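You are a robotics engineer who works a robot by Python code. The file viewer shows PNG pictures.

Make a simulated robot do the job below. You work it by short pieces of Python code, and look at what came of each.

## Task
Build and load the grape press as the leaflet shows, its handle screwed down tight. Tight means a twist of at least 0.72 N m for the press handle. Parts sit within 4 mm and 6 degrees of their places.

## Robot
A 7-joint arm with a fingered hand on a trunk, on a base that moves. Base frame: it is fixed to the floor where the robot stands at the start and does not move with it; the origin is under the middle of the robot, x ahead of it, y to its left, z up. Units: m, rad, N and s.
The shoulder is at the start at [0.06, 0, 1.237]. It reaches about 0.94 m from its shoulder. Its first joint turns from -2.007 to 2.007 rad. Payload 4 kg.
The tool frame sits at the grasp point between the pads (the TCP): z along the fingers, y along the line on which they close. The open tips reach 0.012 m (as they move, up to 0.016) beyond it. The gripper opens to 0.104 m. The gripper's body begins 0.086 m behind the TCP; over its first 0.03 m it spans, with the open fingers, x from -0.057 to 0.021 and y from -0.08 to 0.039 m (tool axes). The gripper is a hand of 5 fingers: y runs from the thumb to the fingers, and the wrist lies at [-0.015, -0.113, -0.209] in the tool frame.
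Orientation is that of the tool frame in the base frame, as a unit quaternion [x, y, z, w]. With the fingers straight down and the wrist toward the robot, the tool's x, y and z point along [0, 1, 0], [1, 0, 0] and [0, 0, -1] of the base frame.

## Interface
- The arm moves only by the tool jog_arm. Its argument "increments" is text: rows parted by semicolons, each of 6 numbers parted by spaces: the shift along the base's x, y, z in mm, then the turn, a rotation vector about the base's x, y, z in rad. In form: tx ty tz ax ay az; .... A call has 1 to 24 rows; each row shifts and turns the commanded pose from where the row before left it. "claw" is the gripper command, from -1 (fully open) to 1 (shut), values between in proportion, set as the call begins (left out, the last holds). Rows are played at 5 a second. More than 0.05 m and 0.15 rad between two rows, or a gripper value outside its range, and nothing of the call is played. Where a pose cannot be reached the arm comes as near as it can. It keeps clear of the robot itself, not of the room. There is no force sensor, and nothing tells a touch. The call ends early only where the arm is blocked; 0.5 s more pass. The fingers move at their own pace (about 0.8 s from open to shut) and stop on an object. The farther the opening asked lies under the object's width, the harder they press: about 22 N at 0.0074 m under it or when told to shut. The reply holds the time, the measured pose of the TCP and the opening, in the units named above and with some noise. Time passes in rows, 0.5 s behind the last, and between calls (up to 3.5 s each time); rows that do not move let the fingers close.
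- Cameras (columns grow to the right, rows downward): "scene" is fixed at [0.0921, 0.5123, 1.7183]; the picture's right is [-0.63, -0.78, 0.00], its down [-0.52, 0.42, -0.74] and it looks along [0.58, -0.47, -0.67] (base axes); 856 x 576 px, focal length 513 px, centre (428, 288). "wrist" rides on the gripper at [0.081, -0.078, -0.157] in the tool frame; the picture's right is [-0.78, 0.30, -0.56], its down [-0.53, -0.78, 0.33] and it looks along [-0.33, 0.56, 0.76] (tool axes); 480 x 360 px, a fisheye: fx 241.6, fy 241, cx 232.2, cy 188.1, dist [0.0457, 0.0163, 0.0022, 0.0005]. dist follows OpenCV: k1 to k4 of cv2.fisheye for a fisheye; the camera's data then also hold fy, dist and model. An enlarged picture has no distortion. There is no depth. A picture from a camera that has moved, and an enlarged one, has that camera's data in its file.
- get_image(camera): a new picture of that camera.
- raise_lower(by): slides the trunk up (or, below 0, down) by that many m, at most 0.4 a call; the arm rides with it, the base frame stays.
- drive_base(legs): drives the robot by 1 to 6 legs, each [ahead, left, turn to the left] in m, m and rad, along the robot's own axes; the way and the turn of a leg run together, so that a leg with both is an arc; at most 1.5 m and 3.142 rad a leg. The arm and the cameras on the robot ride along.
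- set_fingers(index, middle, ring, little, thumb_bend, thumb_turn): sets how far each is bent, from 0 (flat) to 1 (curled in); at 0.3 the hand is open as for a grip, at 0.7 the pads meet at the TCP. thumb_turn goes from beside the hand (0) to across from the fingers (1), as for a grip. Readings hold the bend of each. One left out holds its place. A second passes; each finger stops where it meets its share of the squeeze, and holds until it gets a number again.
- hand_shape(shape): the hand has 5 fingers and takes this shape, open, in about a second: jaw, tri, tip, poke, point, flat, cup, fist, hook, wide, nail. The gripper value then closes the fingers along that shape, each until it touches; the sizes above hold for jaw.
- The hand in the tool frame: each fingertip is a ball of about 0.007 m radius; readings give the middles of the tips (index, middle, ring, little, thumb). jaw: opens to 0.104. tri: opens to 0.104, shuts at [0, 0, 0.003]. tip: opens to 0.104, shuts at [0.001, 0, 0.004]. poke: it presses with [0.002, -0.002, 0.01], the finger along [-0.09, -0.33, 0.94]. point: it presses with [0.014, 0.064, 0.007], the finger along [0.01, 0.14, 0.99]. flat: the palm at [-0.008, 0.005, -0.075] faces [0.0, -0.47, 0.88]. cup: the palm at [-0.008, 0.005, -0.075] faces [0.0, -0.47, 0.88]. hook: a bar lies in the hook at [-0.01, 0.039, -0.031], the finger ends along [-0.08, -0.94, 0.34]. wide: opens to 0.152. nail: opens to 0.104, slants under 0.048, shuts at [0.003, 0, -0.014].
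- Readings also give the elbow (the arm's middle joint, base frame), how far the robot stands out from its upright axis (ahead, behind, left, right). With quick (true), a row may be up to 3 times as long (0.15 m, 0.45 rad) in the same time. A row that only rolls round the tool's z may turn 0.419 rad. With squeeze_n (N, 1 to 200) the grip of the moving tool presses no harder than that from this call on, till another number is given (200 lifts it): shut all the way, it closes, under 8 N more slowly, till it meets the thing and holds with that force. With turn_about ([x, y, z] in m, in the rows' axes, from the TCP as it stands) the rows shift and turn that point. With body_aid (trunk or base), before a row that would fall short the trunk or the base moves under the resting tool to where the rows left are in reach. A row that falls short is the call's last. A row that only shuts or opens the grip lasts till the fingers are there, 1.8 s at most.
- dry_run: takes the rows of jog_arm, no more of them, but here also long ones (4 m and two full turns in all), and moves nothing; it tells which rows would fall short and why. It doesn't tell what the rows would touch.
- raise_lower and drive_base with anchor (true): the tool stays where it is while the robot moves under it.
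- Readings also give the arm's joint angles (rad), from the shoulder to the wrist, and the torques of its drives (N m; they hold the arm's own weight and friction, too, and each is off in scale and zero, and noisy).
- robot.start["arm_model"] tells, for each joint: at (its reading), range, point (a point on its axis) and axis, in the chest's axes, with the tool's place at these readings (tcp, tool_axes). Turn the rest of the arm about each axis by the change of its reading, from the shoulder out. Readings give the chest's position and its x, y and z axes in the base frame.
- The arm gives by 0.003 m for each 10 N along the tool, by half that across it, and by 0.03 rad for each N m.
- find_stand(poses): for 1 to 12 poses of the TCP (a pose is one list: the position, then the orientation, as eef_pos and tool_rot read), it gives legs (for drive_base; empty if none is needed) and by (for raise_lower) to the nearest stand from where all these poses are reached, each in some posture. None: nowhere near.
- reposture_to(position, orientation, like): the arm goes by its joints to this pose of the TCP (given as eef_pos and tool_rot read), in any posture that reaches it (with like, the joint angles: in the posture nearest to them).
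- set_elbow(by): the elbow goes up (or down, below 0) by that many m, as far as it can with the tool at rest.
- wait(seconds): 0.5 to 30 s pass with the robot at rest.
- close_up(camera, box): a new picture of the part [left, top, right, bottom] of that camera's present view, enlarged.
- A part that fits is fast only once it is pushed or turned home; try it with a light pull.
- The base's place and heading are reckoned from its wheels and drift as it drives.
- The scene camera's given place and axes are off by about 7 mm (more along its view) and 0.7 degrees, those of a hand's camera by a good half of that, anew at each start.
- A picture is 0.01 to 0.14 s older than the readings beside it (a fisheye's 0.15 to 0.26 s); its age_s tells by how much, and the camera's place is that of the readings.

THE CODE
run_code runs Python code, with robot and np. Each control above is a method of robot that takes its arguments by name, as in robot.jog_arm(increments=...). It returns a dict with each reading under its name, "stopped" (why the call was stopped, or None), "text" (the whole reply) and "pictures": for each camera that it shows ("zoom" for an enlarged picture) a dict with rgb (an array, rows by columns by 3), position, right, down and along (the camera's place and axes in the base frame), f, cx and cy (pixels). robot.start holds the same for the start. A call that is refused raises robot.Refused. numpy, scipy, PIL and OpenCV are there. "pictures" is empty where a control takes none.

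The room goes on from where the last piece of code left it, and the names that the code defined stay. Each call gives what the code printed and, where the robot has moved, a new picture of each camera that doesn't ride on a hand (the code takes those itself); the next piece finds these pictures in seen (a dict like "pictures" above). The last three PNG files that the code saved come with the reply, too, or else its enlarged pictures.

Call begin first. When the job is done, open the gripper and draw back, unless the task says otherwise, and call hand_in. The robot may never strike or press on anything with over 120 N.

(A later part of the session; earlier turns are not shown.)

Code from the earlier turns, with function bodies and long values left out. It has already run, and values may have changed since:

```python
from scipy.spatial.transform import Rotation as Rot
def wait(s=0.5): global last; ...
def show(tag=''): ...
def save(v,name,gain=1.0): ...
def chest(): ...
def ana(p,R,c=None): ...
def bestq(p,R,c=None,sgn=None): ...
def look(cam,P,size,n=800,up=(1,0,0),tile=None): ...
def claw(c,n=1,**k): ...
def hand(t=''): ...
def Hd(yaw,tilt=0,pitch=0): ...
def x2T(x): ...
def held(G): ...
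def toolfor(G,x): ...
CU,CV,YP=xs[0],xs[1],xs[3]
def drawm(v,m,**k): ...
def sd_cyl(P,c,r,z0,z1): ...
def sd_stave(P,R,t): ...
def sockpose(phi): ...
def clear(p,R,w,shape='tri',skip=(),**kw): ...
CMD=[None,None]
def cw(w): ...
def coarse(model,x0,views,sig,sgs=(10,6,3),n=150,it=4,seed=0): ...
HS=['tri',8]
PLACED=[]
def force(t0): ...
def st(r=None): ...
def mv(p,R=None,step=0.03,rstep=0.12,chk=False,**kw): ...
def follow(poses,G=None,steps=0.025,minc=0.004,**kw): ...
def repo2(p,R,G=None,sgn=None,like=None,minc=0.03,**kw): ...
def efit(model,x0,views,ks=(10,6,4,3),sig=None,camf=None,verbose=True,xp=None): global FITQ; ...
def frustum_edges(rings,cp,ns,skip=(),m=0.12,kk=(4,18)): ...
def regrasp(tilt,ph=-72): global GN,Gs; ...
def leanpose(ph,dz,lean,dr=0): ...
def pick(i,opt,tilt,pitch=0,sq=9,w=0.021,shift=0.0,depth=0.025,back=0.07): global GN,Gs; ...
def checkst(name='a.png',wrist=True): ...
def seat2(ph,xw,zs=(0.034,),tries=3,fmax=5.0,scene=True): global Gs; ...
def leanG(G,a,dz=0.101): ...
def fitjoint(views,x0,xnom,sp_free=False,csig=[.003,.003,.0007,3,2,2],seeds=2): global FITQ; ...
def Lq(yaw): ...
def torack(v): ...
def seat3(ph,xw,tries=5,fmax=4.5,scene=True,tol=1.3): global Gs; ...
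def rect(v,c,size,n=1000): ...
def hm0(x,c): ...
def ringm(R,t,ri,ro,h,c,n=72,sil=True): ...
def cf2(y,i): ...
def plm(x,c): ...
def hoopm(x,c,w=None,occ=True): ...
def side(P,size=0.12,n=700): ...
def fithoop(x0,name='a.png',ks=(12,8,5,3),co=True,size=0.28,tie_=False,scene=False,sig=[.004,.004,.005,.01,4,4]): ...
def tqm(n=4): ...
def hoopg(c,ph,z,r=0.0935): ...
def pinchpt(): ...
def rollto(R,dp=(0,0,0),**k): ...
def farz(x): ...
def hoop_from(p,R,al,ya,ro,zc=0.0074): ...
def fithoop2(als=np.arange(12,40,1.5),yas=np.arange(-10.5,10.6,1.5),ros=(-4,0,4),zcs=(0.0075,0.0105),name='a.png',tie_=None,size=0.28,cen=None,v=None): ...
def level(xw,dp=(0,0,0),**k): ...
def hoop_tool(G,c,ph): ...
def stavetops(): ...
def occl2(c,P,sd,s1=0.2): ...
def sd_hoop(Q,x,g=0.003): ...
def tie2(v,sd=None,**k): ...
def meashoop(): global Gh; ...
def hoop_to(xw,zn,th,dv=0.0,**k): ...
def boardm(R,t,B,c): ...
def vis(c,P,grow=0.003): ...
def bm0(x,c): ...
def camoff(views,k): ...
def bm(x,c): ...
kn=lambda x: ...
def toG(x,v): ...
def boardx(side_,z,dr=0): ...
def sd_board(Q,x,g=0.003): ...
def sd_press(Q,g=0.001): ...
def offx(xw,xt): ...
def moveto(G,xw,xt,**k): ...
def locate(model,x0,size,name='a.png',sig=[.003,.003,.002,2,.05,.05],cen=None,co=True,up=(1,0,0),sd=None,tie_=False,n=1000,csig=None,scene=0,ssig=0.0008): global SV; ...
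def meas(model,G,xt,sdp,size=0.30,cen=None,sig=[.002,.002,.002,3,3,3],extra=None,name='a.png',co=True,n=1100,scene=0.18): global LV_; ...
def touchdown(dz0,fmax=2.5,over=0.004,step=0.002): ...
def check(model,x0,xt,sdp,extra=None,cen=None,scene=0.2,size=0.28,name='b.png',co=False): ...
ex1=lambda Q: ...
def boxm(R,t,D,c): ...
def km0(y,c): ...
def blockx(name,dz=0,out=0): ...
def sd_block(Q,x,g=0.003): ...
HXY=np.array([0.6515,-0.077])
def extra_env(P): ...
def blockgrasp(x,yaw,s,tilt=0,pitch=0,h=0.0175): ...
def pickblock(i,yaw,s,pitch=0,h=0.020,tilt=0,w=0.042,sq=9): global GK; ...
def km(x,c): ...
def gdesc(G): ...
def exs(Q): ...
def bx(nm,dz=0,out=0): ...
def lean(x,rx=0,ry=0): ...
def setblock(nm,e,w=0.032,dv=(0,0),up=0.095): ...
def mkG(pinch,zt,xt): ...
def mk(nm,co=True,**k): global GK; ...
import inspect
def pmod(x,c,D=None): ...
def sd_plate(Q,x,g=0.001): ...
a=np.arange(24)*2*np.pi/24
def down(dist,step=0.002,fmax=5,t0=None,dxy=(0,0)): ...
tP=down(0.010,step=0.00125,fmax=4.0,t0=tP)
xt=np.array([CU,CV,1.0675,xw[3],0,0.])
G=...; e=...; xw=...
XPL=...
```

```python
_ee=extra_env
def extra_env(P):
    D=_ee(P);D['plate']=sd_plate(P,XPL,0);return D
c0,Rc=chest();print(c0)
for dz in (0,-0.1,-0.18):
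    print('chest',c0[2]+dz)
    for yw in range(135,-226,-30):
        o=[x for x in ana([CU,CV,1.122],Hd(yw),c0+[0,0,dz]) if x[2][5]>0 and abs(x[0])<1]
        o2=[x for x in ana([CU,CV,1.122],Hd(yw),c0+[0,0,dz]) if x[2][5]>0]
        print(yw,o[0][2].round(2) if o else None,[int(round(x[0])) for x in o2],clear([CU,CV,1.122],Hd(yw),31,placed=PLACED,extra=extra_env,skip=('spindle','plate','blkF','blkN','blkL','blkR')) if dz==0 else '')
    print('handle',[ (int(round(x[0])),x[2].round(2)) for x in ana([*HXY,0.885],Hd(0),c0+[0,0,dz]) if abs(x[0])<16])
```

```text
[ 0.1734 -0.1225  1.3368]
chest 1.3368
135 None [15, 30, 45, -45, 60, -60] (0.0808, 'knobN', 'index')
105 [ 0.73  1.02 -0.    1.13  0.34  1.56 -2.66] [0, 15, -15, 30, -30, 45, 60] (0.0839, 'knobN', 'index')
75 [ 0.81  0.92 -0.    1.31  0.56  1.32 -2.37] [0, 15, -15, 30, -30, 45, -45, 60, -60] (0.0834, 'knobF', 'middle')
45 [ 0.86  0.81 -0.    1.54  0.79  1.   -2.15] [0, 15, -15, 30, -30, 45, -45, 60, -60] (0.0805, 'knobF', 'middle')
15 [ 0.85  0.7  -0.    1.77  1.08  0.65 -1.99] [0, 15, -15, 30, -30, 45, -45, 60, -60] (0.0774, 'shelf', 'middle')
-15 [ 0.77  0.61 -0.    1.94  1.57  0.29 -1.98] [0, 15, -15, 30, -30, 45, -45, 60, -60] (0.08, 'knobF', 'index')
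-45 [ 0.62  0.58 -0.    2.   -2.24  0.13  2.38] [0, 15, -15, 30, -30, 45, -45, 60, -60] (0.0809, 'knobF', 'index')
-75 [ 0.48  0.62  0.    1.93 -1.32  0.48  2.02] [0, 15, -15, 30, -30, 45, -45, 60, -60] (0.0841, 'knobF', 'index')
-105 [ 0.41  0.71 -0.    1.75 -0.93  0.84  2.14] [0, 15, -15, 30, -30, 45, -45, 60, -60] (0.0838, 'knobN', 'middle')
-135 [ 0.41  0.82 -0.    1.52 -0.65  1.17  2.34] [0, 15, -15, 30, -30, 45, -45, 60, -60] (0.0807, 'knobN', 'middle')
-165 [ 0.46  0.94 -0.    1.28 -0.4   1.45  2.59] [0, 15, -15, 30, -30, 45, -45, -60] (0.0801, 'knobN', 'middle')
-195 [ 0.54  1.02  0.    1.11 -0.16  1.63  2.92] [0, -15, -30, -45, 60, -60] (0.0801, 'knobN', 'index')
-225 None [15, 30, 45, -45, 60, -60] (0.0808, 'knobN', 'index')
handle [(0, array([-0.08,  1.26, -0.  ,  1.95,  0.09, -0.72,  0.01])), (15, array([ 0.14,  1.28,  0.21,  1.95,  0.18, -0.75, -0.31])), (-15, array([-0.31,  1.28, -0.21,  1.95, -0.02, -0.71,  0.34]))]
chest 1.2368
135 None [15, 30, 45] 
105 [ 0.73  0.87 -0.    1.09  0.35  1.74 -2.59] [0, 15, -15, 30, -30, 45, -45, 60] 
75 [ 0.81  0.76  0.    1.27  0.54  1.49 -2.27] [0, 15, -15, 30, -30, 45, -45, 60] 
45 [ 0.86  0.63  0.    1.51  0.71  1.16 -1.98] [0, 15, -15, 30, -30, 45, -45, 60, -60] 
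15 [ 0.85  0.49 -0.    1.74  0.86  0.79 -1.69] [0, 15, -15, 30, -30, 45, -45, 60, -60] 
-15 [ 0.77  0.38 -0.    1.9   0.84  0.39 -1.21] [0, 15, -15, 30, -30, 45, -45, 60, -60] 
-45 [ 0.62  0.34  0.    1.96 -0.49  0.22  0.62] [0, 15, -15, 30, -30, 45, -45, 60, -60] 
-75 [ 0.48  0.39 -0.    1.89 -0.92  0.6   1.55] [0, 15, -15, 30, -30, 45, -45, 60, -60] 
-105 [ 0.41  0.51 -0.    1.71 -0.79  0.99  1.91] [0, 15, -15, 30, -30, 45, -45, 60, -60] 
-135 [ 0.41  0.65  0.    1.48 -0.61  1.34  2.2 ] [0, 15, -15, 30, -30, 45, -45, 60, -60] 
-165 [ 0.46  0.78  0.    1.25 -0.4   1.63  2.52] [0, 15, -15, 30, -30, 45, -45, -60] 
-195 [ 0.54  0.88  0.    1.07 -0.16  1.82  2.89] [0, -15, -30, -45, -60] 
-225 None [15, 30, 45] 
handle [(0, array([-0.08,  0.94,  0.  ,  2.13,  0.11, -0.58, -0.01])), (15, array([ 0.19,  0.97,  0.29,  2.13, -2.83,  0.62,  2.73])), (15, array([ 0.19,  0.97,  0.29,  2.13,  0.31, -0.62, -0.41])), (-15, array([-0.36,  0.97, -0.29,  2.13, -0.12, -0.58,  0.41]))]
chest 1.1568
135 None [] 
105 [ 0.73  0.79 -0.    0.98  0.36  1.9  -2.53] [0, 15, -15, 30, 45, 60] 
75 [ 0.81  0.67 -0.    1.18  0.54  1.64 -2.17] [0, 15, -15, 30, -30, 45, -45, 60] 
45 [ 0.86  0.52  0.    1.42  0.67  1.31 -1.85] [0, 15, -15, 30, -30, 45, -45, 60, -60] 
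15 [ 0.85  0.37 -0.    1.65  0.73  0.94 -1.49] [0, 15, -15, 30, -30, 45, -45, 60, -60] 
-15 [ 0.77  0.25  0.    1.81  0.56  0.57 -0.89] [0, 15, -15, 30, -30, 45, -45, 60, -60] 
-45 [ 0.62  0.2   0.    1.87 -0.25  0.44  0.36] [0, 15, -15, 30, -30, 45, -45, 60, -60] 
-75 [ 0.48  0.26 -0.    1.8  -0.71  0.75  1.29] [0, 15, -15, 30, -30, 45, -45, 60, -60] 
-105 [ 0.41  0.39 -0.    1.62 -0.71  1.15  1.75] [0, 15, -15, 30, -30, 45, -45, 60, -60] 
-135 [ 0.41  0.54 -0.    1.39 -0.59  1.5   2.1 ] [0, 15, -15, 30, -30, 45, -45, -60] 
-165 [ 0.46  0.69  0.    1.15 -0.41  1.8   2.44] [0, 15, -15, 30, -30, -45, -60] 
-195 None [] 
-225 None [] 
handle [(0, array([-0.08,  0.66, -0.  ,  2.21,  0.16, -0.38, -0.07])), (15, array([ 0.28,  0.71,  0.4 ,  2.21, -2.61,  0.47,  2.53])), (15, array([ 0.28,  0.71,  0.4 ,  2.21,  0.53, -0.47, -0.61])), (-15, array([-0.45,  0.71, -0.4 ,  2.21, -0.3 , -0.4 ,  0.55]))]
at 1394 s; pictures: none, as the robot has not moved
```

```python
for dz in (0,0.06):
    print('chest',c0[2]+dz)
    for yw in range(105,-181,-15):
        o=[x for x in ana([CU,CV,1.122],Hd(yw),c0+[0,0,dz]) if x[2][5]<0 and abs(x[0])<1]
        print(yw,o[0][2].round(2) if o else None)
kw=dict(w=48,shape='tri',extra=extra_env)
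follow([(CMD[0]+[0,0,0.02],Hd(90)),(np.array([0.63,-0.2,1.17]),Hd(90)),(np.array([0.64,-0.06,1.08]),Hd(80))],minc=0.015,**kw);show()
repo2(np.array([*HXY,1.04]),Hd(0),sgn=-1,**kw)
follow([(np.array([*HXY,0.96]),Hd(0))],minc=0.02,**kw);wait(0.5);show()
v=look('wrist',[*HXY,0.88],0.2,1000);save(v,'a.png',1.3)
s=side([*HXY,0.89],0.2,900);save(s,'b.png',1.3)
```

```text
chest 1.3368
105 [ 0.73  1.02 -0.    1.13 -2.8  -1.56  0.48]
90 [ 0.78  0.97  0.    1.21 -2.69 -1.45  0.64]
75 [ 0.81  0.92 -0.    1.31 -2.58 -1.32  0.77]
60 [ 0.84  0.87  0.    1.43 -2.47 -1.17  0.89]
45 [ 0.86  0.81 -0.    1.54 -2.35 -1.    0.99]
30 [ 0.87  0.75 -0.    1.66 -2.22 -0.83  1.08]
15 [ 0.85  0.7  -0.    1.77 -2.06 -0.65  1.15]
0 [ 0.82  0.65  0.    1.87 -1.86 -0.47  1.19]
-15 [ 0.77  0.61 -0.    1.94 -1.57 -0.29  1.16]
-30 [ 0.7   0.59 -0.    1.99 -0.91 -0.13  0.78]
-45 [ 0.62  0.58 -0.    2.    0.91 -0.13 -0.76]
-60 [ 0.55  0.59 -0.    1.98  1.53 -0.3  -1.1 ]
-75 [ 0.48  0.62  0.    1.93  1.82 -0.48 -1.12]
-90 [ 0.43  0.66 -0.    1.85  2.04 -0.66 -1.08]
-105 [ 0.41  0.71 -0.    1.75  2.21 -0.84 -1.  ]
-120 [ 0.4   0.76  0.    1.63  2.36 -1.01 -0.91]
-135 [ 0.41  0.82 -0.    1.52  2.49 -1.17 -0.81]
-150 [ 0.43  0.88 -0.    1.4   2.62 -1.32 -0.68]
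-165 [ 0.46  0.94 -0.    1.28  2.74 -1.45 -0.55]
-180 None
chest 1.3968
105 [ 0.73  1.13 -0.    1.11 -2.8  -1.47  0.45]
90 [ 0.78  1.09 -0.    1.19 -2.68 -1.37  0.59]
75 [ 0.81  1.04 -0.    1.29 -2.56 -1.23  0.71]
60 [ 0.84  0.99  0.    1.41 -2.44 -1.09  0.82]
45 [ 0.86  0.94 -0.    1.53 -2.29 -0.93  0.89]
30 [ 0.87  0.89  0.    1.65 -2.12 -0.77  0.95]
15 [ 0.85  0.84 -0.    1.76 -1.9  -0.6   0.96]
0 [ 0.82  0.8  -0.    1.85 -1.59 -0.45  0.9 ]
-15 [ 0.77  0.77 -0.    1.92 -1.13 -0.32  0.7 ]
-30 [ 0.7   0.76 -0.    1.97 -0.42 -0.24  0.28]
-45 [ 0.62  0.75 -0.    1.98  0.43 -0.25 -0.28]
-60 [ 0.55  0.76  0.    1.96  1.1  -0.34 -0.65]
-75 [ 0.48  0.78 -0.    1.91  1.55 -0.46 -0.82]
-90 [ 0.43  0.81  0.    1.83  1.87 -0.61 -0.87]
-105 [ 0.41  0.85  0.    1.73  2.11 -0.77 -0.86]
-120 [ 0.4   0.9   0.    1.62  2.3  -0.93 -0.81]
-135 [ 0.41  0.95  0.    1.5   2.46 -1.08 -0.73]
-150 [ 0.43  1.   -0.    1.38  2.6  -1.23 -0.63]
-165 [ 0.46  1.05  0.    1.27  2.73 -1.36 -0.51]
-180 None
clear (0.0295, 'spindle', 'thumb', 0, np.float64(0.0))
 p [ 0.6409 -0.0603  1.0821] w 0.0484 q [ 0.145  0.737 -0.005  1.89   1.021  0.791 -2.379]
repo clear (0.1093, 'handle', 'index', 7, np.float64(1.0)) [-0.0746  0.7472 -0.      2.1952  0.1197 -0.4485 -0.0386]
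repo p [ 0.6504 -0.0772  1.0411] w 0.0484 q [-0.061  0.747  0.014  2.199  0.133 -0.454 -0.056]
clear (0.0582, 'handle', 'index', 0, np.float64(1.0))
 p [ 0.6488 -0.076   0.9605] w 0.0484 q [-0.052  1.018  0.026  2.105  0.11  -0.63  -0.037]
at 1405 s; pictures: scene, a.png, b.png
```

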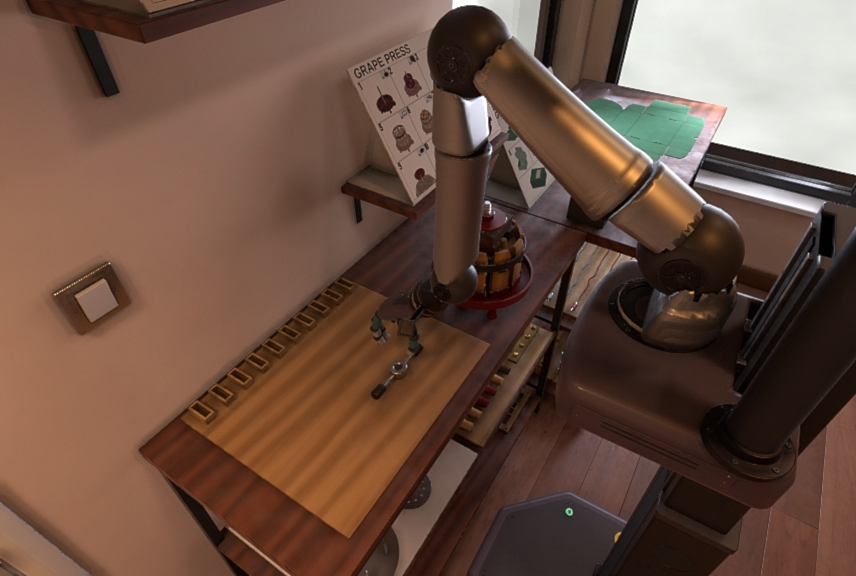

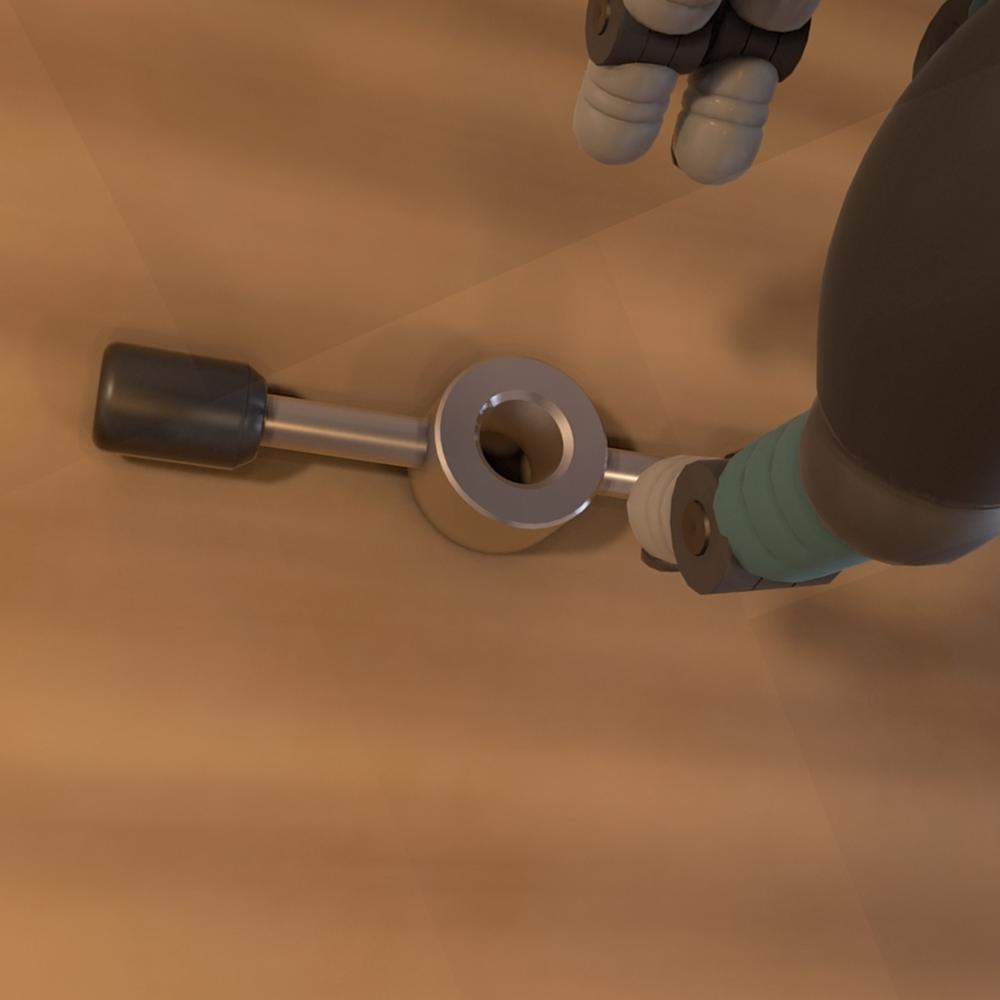

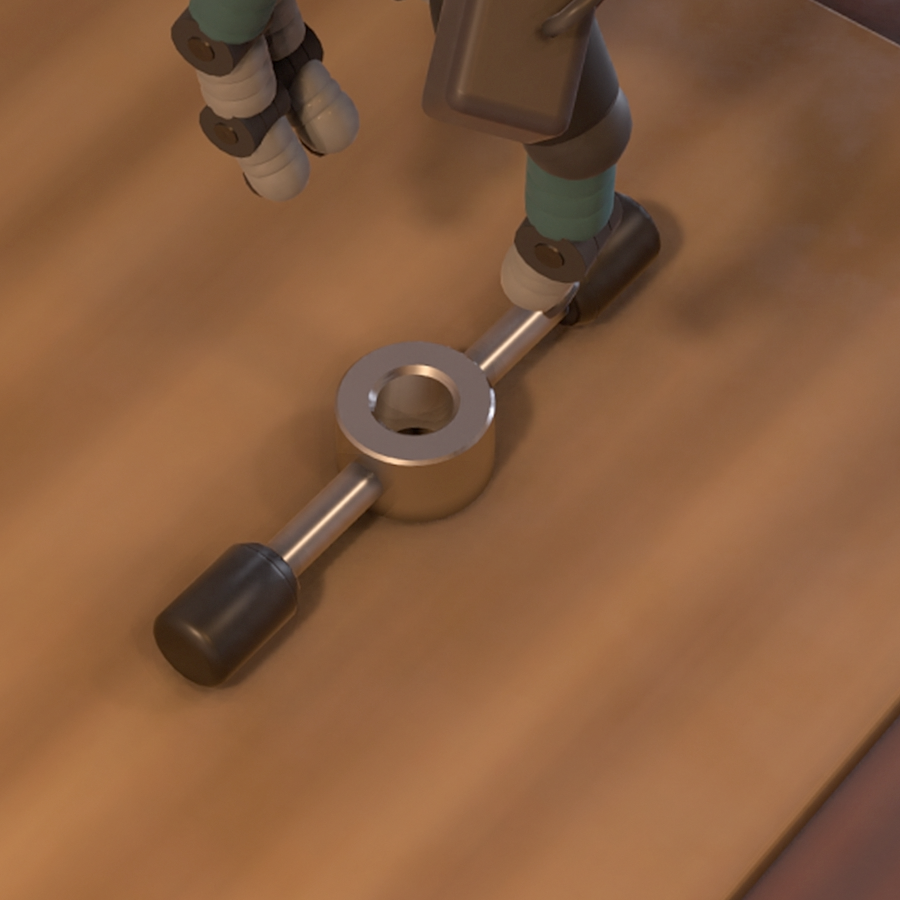

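```python
HD=[0.018,0.022,0.0102,0.005,0.011,0.010,0.050,0.080] # nut R,H, hole chamfer r, bar r, bar z, grip r, grip start, grip end
def hmod(x,c,D=None):
    D=HD if D is None else D;R,t=x2T(x);o=R.T@(c['position']-t);P=[];T=[];W=[]
    a=np.arange(40)*2*np.pi/40;N=np.c_[np.cos(a),np.sin(a),0*a];Tg=np.c_[-np.sin(a),np.cos(a),0*a]
    def add(p,tt,w):P.append(p);T.append(np.broadcast_to(tt,p.shape));W.append(np.broadcast_to(w*1.,len(p)))
    Q=N*(D[0]-0.0003)+[0,0,D[1]-0.0003];f=((o-Q)*N).sum(1);add(Q,Tg,f<0)
    Q=N*(D[0]-0.0008)+[0,0,D[1]];add(Q,Tg,(f>0)*0.6)
    Q=N*(D[0]-0.0003)+[0,0,0.0003];add(Q,Tg,(f>0.01)&(np.abs(N[:,1])>0.4))
    add(N[::2]*D[2]+[0,0,D[1]],Tg[::2],0.7)
    h=np.array([o[0],o[1],0.]);h/=np.linalg.norm(h);n=np.array([-h[1],h[0],0]);zz=np.linspace(0.002,D[1]-0.002,6)
    k=D[0]/max(np.hypot(o[0],o[1]),0.03)
    for sg in(1,-1):
        m=sg*n*np.sqrt(1-k*k)+h*k;add(m*D[0]+np.c_[0*zz,0*zz,zz],np.array([0,0,1.]),abs(m[1])>0.35)
    oo=o-[0,0,D[4]];d=np.array([0,oo[1],oo[2]]);L=np.linalg.norm(d);d/=L;n=np.array([0,-d[2],d[1]])
    b=np.arange(20)*2*np.pi/20;M=np.c_[0*b,np.cos(b),np.sin(b)];Mt=np.c_[0*b,-np.sin(b),np.cos(b)]
    for e in(1,-1):
        for r,xs in((D[3],np.linspace(D[0]+0.003,D[6]-0.003,8)),(D[5],np.linspace(D[6]+0.005,D[7]-0.003,8))):
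            for sg in(1,-1):
                m=sg*n*np.sqrt(1-(r/L)**2)+d*r/L;add(m*r+np.c_[e*xs,0*xs,0*xs+D[4]],np.array([1.,0,0]),1)
        Q=M*(D[5]-0.0007)+[e*(D[7]-0.0007),0,D[4]];f=((o-Q)*M).sum(1);fe=(o[0]-e*D[7])*e
        add(Q,Mt,(f*fe<0)&(np.abs(f)>0.04))
    Pl=np.vstack(P);P=Pl@R.T+t;T=np.vstack(T)@R.T;w=np.concatenate(W)
    if c.get('uh') is None:
        c['uh']=vis(c,P,0.002)*occl2(c,P,lambda Q:sd_handle(Q,x,-0.0012,D),0.06)
        if c.get('sd') is not None:c['uh']=c['uh']*occl2(c,P,c['sd'])
    return P,T,w*c['uh']
def sd_handle(Q,x,g=0.001,D=None):
    D=HD if D is None else D;R,t=x2T(x);L=(Q-t)@R;B=np.c_[L[:,1],L[:,2]-D[4],np.abs(L[:,0])]
    return np.minimum.reduce([sd_cyl(L,[0,0],D[0],0,D[1]),sd_cyl(B,[0,0],D[3],-1,D[7]),sd_cyl(B,[0,0],D[5],D[6],D[7])])-g
s['tool']=v['tool'];v['uh']=None;s['uh']=None;v['sd']=None;s['sd']=None
x0=np.array([*HXY,0.869,90,0,0.])
x1=coarse(hmod,x0,[v],[.002,.002,.001,2,.05,.05]);v['uh']=None;hmod(x1,v);hmod(x1,s)
cf=camoff([v,s],12)
y=efit(lambda y,c:hmod([*y[:4],0,0],c,y[4:12]),np.r_[x1[:4],HD,0,0],[v,s],ks=(10,7,5,3),camf=cf,sig=[.003,.003,.002,2,.001,.003,.001,.001,.002,.001,.001,.002,.002,.002])
print(y.round(4))
save(drawm(v,hmod([*y[:4],0,0],v,y[4:12])),'a.png');s2=cf(y,1);save(drawm(s2,hmod([*y[:4],0,0],s2,y[4:12])),'b.png')
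```

```text
fit med px, inl, n 0.4 0.92 281
[ 0.6494 -0.0761  0.872  87.8062  0.0177  0.0226  0.0102  0.005   0.0118  0.0099  0.05    0.0798  0.002  -0.0011]
at 1405 s; pictures: a.png, b.png
```

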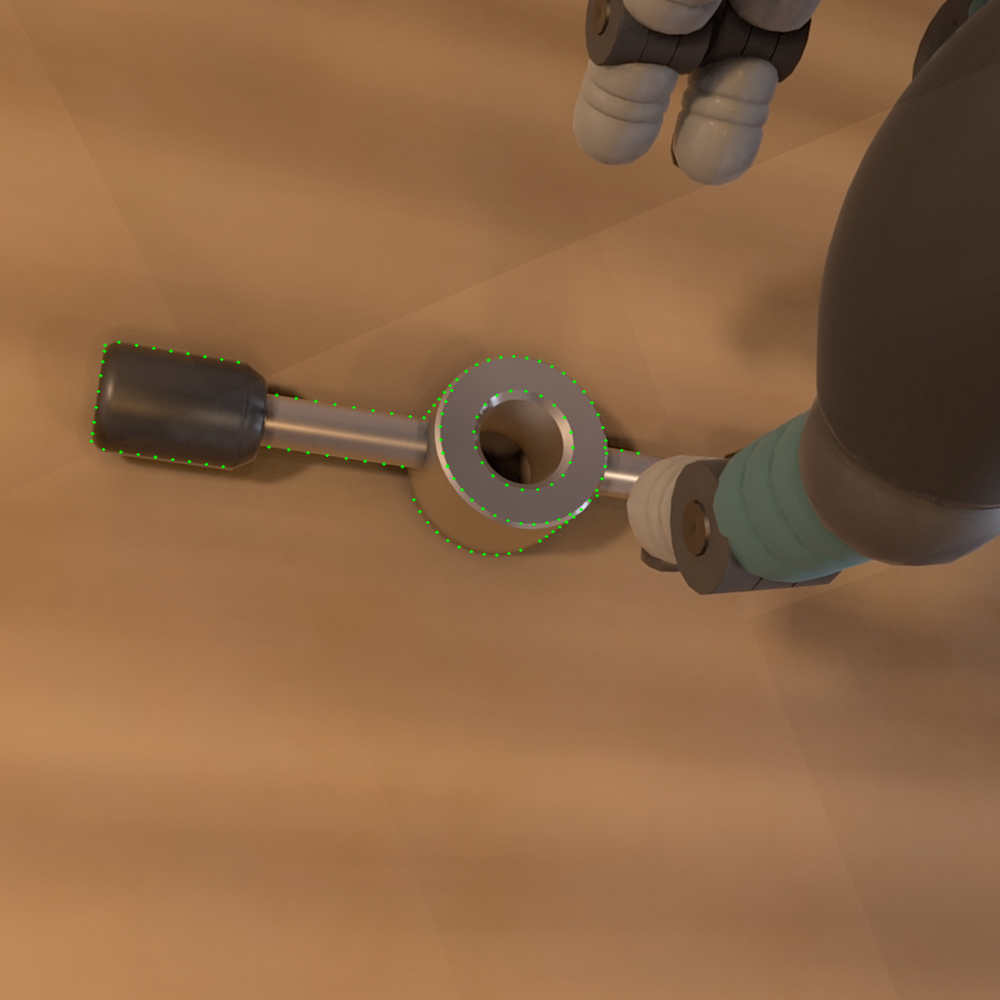

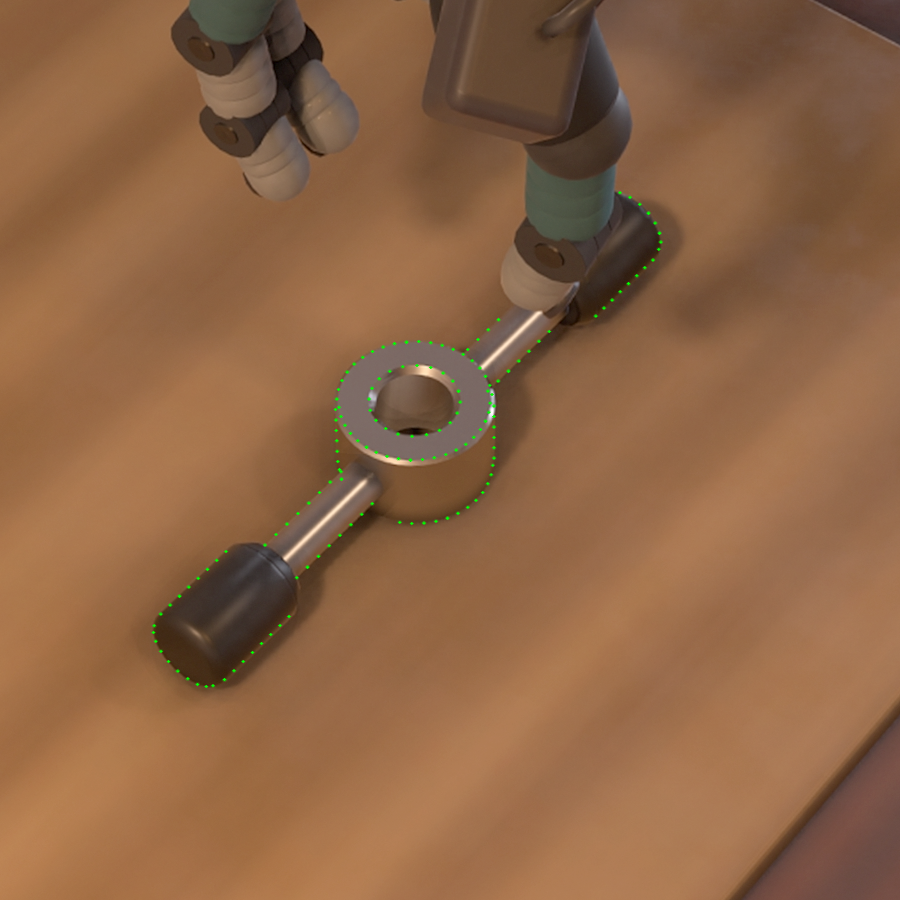

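```python
HD=[0.0177,0.022,0.0102,0.005,0.011,0.0099,0.050,0.0798]
xH=np.array([*y[:4],0,0]);xH[2]+=0.0005
R1=Hd(xH[3]-90)
mv(CMD[0]+(np.array([xH[0],xH[1],xH[2]+0.04])-v['tool'][0]),R1,step=0.015);wait(0.5)
xH,v=locate(hmod,xH,0.19,sig=[.002,.002,.002,2,.05,.05],co=True)
print('rel',((xH[:3]-v['tool'][0])*1000).round(1))
t0=tqm(2)[0]
mv(CMD[0]+(xH[:3]+[0.0003,0,0.0170]-v['tool'][0]),step=0.008);print(force(t0).round(1));wait(0.5)
xH,v=locate(hmod,xH,0.19,sig=[.002,.002,.002,2,.05,.05],co=True)
print('rel',((xH[:3]-v['tool'][0])*1000).round(1),toG(xH,v))
save(side([*xH[:2],0.89],0.18,800),'b.png',1.3)
```

```text
located [ 0.6503 -0.0767  0.8733 87.8556  0.0221  0.0289] d [ 0.9 -0.6  0.8  0.   0.   0. ] (0.46, 0.94, 106) perr [-0.54  0.58  1.63]
rel [ -1.3  -0.1 -40.2]
[-0.6 -0.1  0.5]
located [ 0.6502 -0.0766  0.873  87.9823  0.044   0.0324] d [-0.1  0.1 -0.3  0.1  0.   0. ] (0.36, 0.87, 107) perr [-0.91 -0.98  2.06]
rel [ -0.    1.7 -17.8] (array([[ 1.    , -0.0015,  0.0035],
       [-0.0015, -1.    ,  0.0004],
       [ 0.0035, -0.0004, -1.    ]]), array([ 0.0016, -0.0001,  0.0178]))
at 1410 s; pictures: scene, a.png, b.png
```

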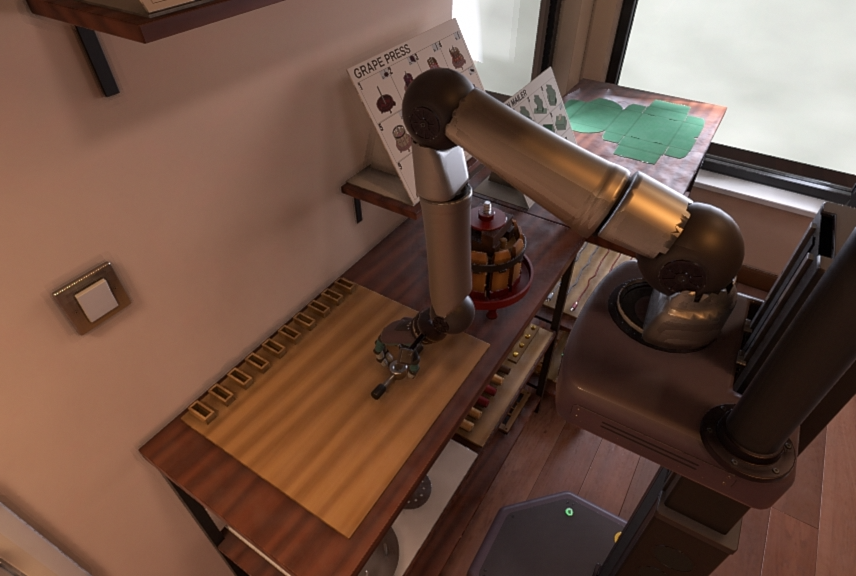

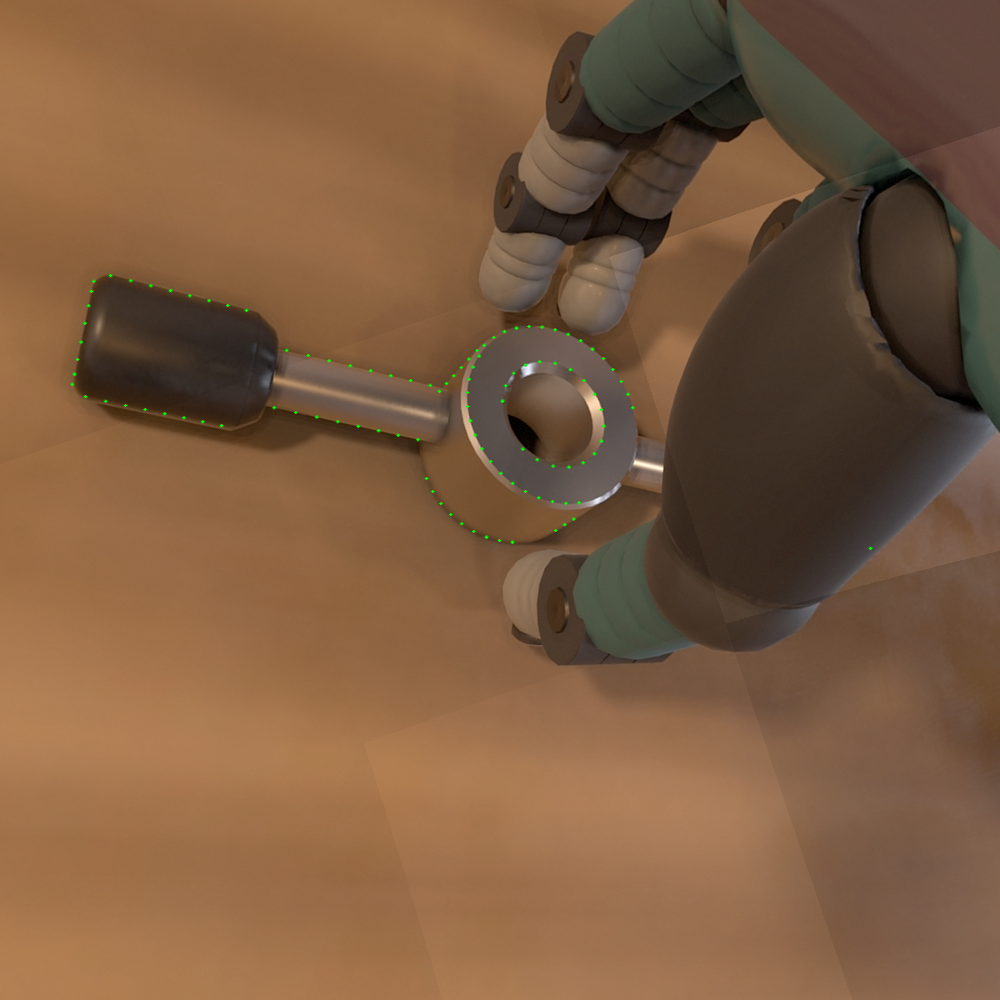

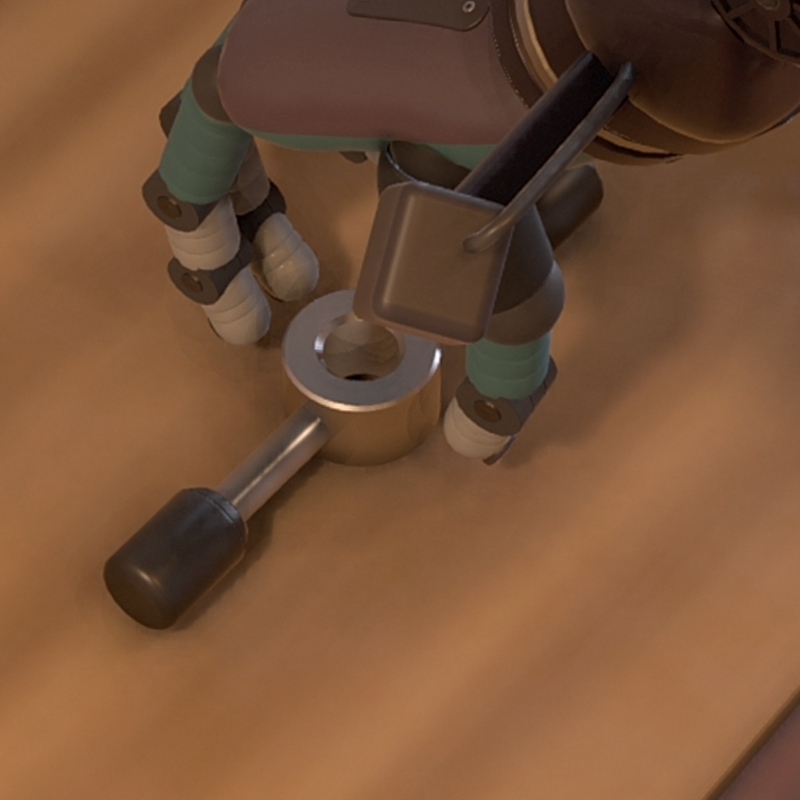

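```python
mv(CMD[0]+[0.0003,0.0016,-0.0012]);wait(0.5)
claw(1.0,3,squeeze_n=14);wait(1.0);hand('closed');HS[:]=['tri',31]
t0=tqm(3)[0]
mv(CMD[0]+[0,0,0.016],step=0.004);wait(0.5);hand('lifted');print(force(t0).round(1))
x1,v=locate(hmod,xH+[0,0,0.014,0,0,0],0.19,sig=[.002,.002,.002,3,3,3],co=True)
G=toG(x1,v);print(G[1]*1000)
wait(3.0)
x2,v=locate(hmod,held(G),0.19,sig=[.002,.002,.002,3,3,3],co=True)
G2=toG(x2,v);print(G2[1]*1000,np.degrees(Rot.from_matrix(G2[0]@G[0].T).as_rotvec()));G=G2
s=side([*xH[:2],0.90],0.2,800);s['tool']=v['tool'];save(drawm(s,hmod(x2,s)),'b.png')
```

```text
closed w 0.0276 bend [0.6, 0.59, 1.0, 1.0, 0.59, 1.0] tips [[9, 20, 3], [-8, 21, 4], [-25, -5, -65], [-37, -5, -71], [0, -23, 3]]
lifted w 0.0274 bend [0.6, 0.59, 1.0, 1.0, 0.58, 1.0] tips [[9, 20, 3], [-8, 21, 4], [-25, -3, -67], [-37, -5, -71], [2, -23, 2]]
[-0.8  0.1 -0.9]
located [ 0.6508 -0.0763  0.8876 89.3595  1.4061  0.37  ] d [0.6 0.3 0.6 1.4 1.4 0.3] (0.65, 0.86, 95) perr [ 0.32 -0.26  1.36]
[-0.4991 -0.9269 17.22  ]
located [ 0.6507 -0.0762  0.8876 89.4254  1.5438  0.5082] d [-0.1  0.1  0.1  0.1  0.1  0.1] (0.76, 0.82, 98) perr [ 0.32 -0.26  1.26]
[-0.3734 -1.0162 17.1155] [ 0.1419  0.133  -0.0664]
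at 1420 s; pictures: scene, a.png, b.png
```

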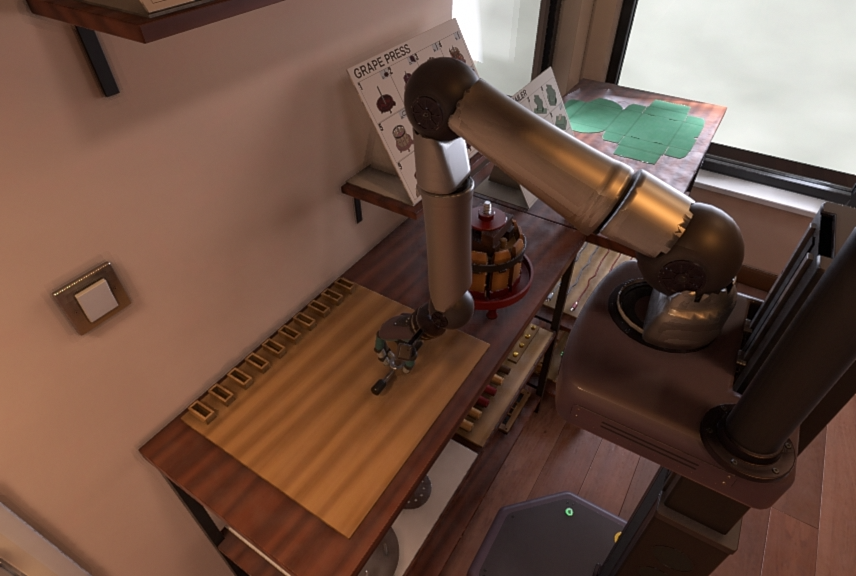

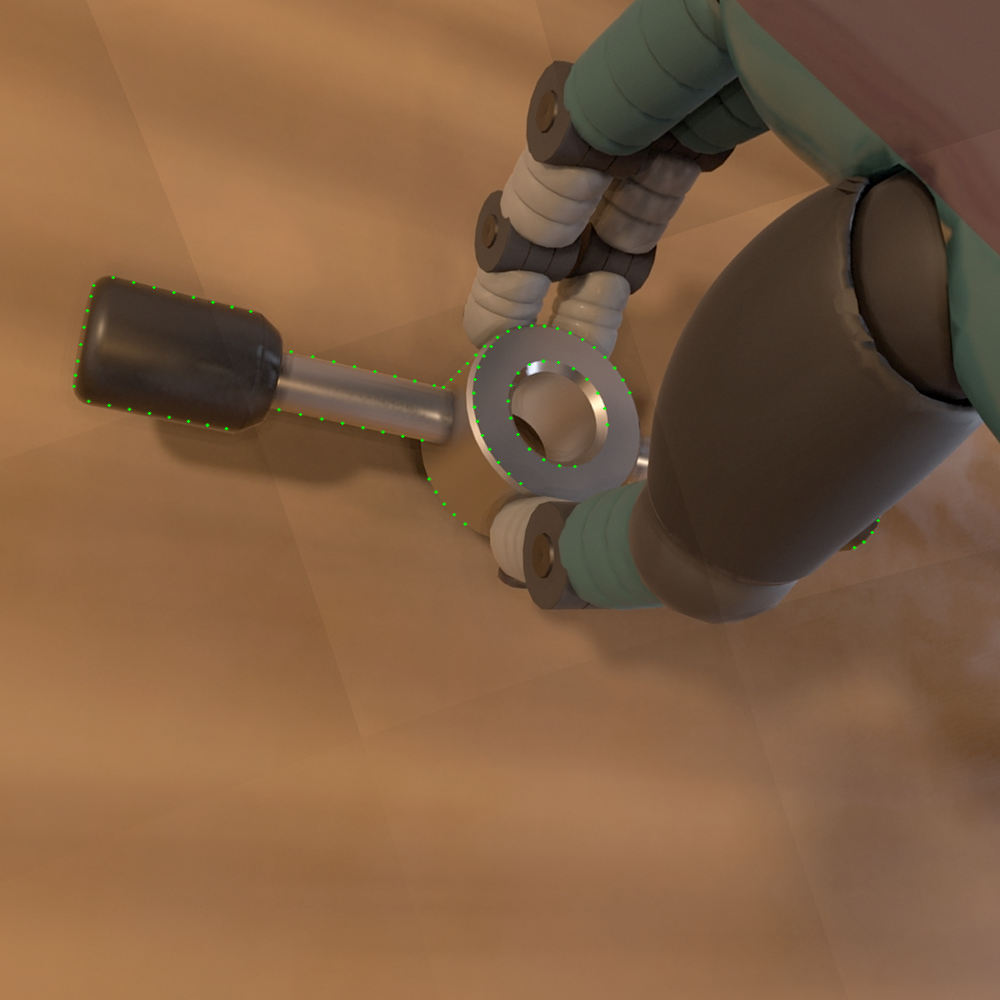

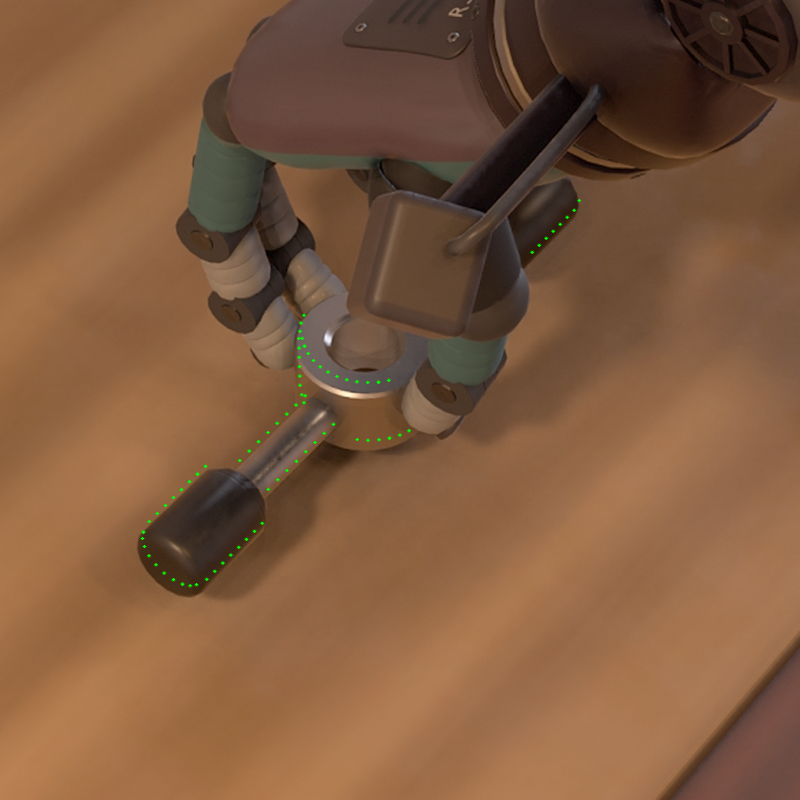

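```python
HXY=None
xs=np.linspace(-0.072,0.072,19)
HSP=np.vstack([np.c_[xs,0*xs,0*xs+0.011,np.where(np.abs(xs)>0.045,0.012,0.006)],np.c_[0.012*np.cos(a[::2]),0.012*np.sin(a[::2]),0*a[::2]+0.006,0*a[::2]+0.006]])
kw=dict(w=31,shape='tri',extra=extra_env,spheres=HSP)
follow([(CMD[0]+[0,0,0.04],CMD[1]),(CMD[0]+[0,0,0.10],CMD[1])],G,minc=0.01,steps=[0.012,0.02],**kw)
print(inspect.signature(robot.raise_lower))
last=robot.raise_lower(by=0.06);print(last['stopped']);wait(0.5);CMD[:]=st();show();print(chest()[0]);hand()
qs=[bestq(np.array(p),Hd(yw),sgn=-1) for p,yw in(([0.65,-0.12,1.12],40),([0.64,-0.25,1.17],75),([CU,CV,1.165],90))]
print(np.round(qs,2))
```

```text
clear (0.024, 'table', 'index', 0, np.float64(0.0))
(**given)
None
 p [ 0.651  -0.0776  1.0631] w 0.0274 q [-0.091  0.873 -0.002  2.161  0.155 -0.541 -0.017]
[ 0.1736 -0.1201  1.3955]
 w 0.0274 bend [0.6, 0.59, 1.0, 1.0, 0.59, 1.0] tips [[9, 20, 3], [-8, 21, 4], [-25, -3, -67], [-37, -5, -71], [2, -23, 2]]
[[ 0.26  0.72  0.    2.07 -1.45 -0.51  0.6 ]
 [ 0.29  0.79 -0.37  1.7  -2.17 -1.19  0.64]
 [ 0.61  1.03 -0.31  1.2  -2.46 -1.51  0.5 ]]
at 1424 s; pictures: scene
```

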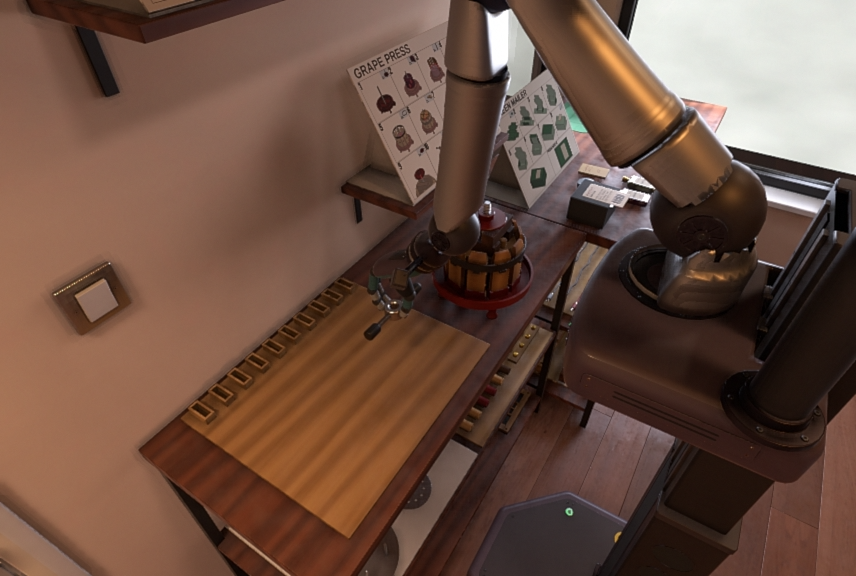

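```python
follow([(np.array([0.65,-0.09,1.08]),Hd(30)),(np.array([0.645,-0.14,1.125]),Hd(55))],G,minc=0.03,steps=0.02,**kw);show()
xt=np.array([CU,CV,1.135,180,0,0.]);pA,RA=toolfor(G,xt)
follow([(np.array([0.635,-0.25,1.165]),Hd(80)),(pA+[0,0,0.012],RA),(pA,RA)],G,minc=0.015,steps=0.02,**kw);wait(0.5);show();hand()
def exs2(Q):return np.minimum(exs(Q),sd_plate(Q,XPL,0.0005))
def mh(xt,name='a.png',co=True):
    global G,xw,e
    G,xw,e=meas(hmod,G,xt,sd_handle,size=0.30,cen=np.array([CU,CV,1.06]),sig=[.002,.002,.002,3,3,3],extra=exs2,scene=0.2,name=name,co=co);print('G',(G[1]*1000).round(1))
mh(xt)
```

```text
clear (0.1244, 'shelf', 'part', 1, np.float64(1.0))
 p [ 0.6458 -0.1389  1.1247] w 0.0274 q [ 1.241  1.312  1.189  1.983 -1.136  0.518 -0.517]
clear (0.023, 'spindle', 'part', 2, np.float64(1.0))
 p [ 0.6328 -0.4067  1.1535] w 0.0268 q [ 1.4    1.532  1.433  1.232 -0.836  1.539 -1.765]
 w 0.0268 bend [0.6, 0.6, 1.0, 1.0, 0.58, 1.0] tips [[10, 18, 3], [-9, 19, 4], [-25, -3, -67], [-37, -5, -71], [2, -23, 2]]
tie [-0.47  0.48 -1.27] 0.12 0.47 0.82 232 score 0.91
 wrist only (0.37, 0.87, 97) joint-wrist [ 0.1 -0.5  0.1  0.  -2.3  0.2] cam [ 0.6 -1.3]
located [  0.6338  -0.4084   1.135  180.6384  -2.1494  -2.4361] d [ 0.3 -0.8 -1.4  0.8 -2.  -2.4] (0.63, 0.73, 174) perr [ 0.57 -0.04  1.38]
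off [ 0.9 -0.9  0.  -2.2 -2.4  0.6]
G [-1.2 -2.3 17.2]
at 1433 s; pictures: scene, a.png
```

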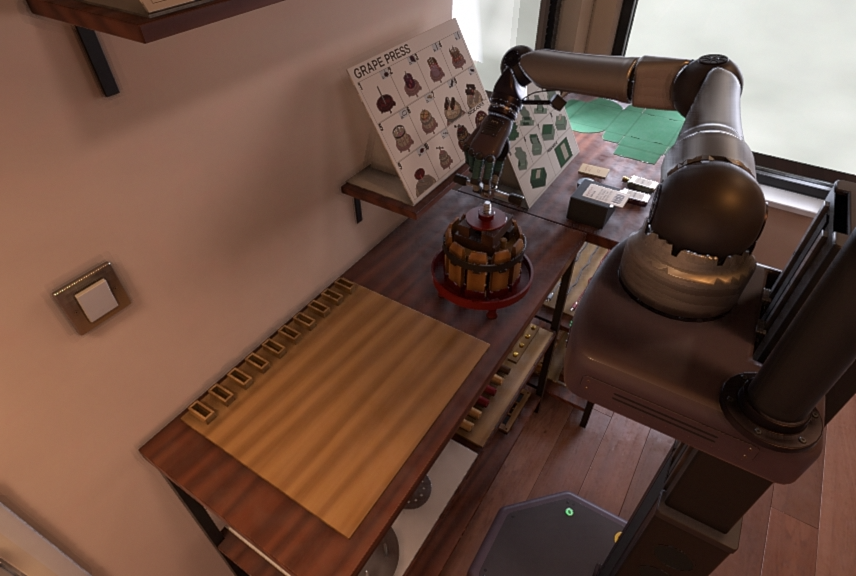

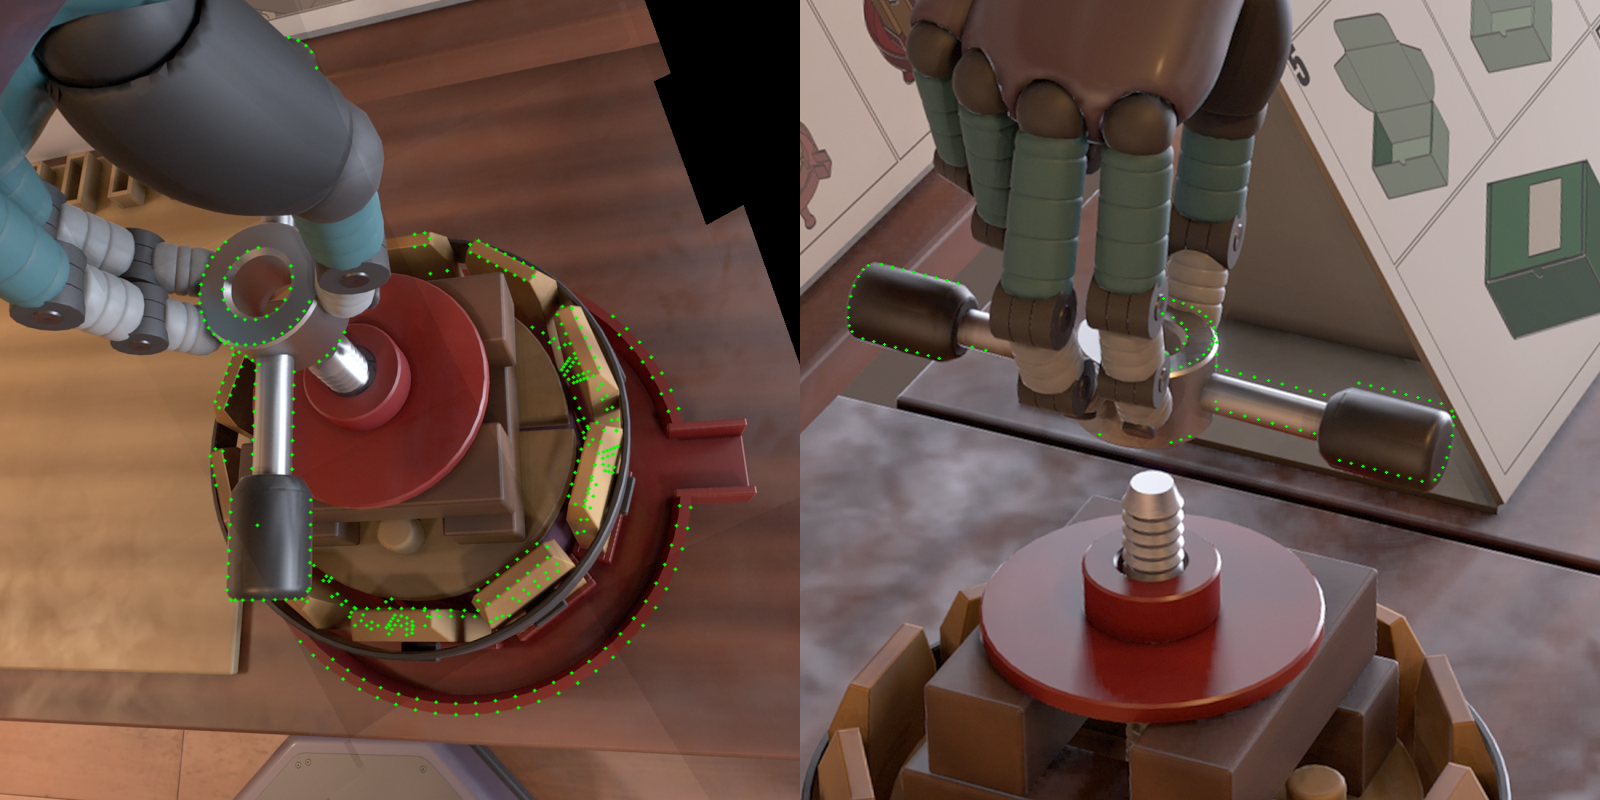

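```python
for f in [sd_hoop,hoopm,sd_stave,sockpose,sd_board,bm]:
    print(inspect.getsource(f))
import types
mine={'c0','Rc','dz','yw','o','o2','HD','xH','R1','xs','HSP','qs','PD','PLS','a','y','like','pt','pA','RA','kw','cf','s2','x1','x2','x0','tP','G2'}
def names(co):
    n=set(co.co_names)
    for c in co.co_consts:
        if isinstance(c,types.CodeType):n|=names(c)
    return n
for k,f in list(globals().items()):
    if isinstance(f,types.FunctionType) and f.__globals__ is globals():
        u=names(f.__code__)&mine
        if u:print(k,u)
print(last['elbow'])
```

```text
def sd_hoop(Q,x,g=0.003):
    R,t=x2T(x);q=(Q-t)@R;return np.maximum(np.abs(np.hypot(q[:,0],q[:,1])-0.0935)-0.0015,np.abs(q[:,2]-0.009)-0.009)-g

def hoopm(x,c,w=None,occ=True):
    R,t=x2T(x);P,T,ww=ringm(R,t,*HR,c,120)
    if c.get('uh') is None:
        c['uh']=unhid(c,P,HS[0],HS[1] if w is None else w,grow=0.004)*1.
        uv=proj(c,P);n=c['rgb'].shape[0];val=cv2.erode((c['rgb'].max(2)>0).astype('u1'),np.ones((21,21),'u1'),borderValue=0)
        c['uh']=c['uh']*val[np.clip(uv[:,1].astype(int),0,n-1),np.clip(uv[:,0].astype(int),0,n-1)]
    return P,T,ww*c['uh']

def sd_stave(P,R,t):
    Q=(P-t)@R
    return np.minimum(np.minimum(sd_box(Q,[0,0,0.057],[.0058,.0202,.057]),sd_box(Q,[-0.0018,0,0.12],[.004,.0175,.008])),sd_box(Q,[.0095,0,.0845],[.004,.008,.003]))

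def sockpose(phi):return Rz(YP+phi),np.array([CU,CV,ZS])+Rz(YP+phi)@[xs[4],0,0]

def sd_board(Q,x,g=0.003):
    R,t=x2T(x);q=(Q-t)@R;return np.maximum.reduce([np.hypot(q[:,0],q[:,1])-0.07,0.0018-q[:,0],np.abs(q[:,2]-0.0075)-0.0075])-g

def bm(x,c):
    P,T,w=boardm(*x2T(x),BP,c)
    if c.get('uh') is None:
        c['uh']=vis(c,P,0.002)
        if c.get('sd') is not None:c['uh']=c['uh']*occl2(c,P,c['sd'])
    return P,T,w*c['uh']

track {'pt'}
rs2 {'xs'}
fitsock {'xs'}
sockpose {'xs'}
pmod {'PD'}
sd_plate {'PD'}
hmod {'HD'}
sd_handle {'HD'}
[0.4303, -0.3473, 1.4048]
at 1433 s; pictures: none, as the robot has not moved
```

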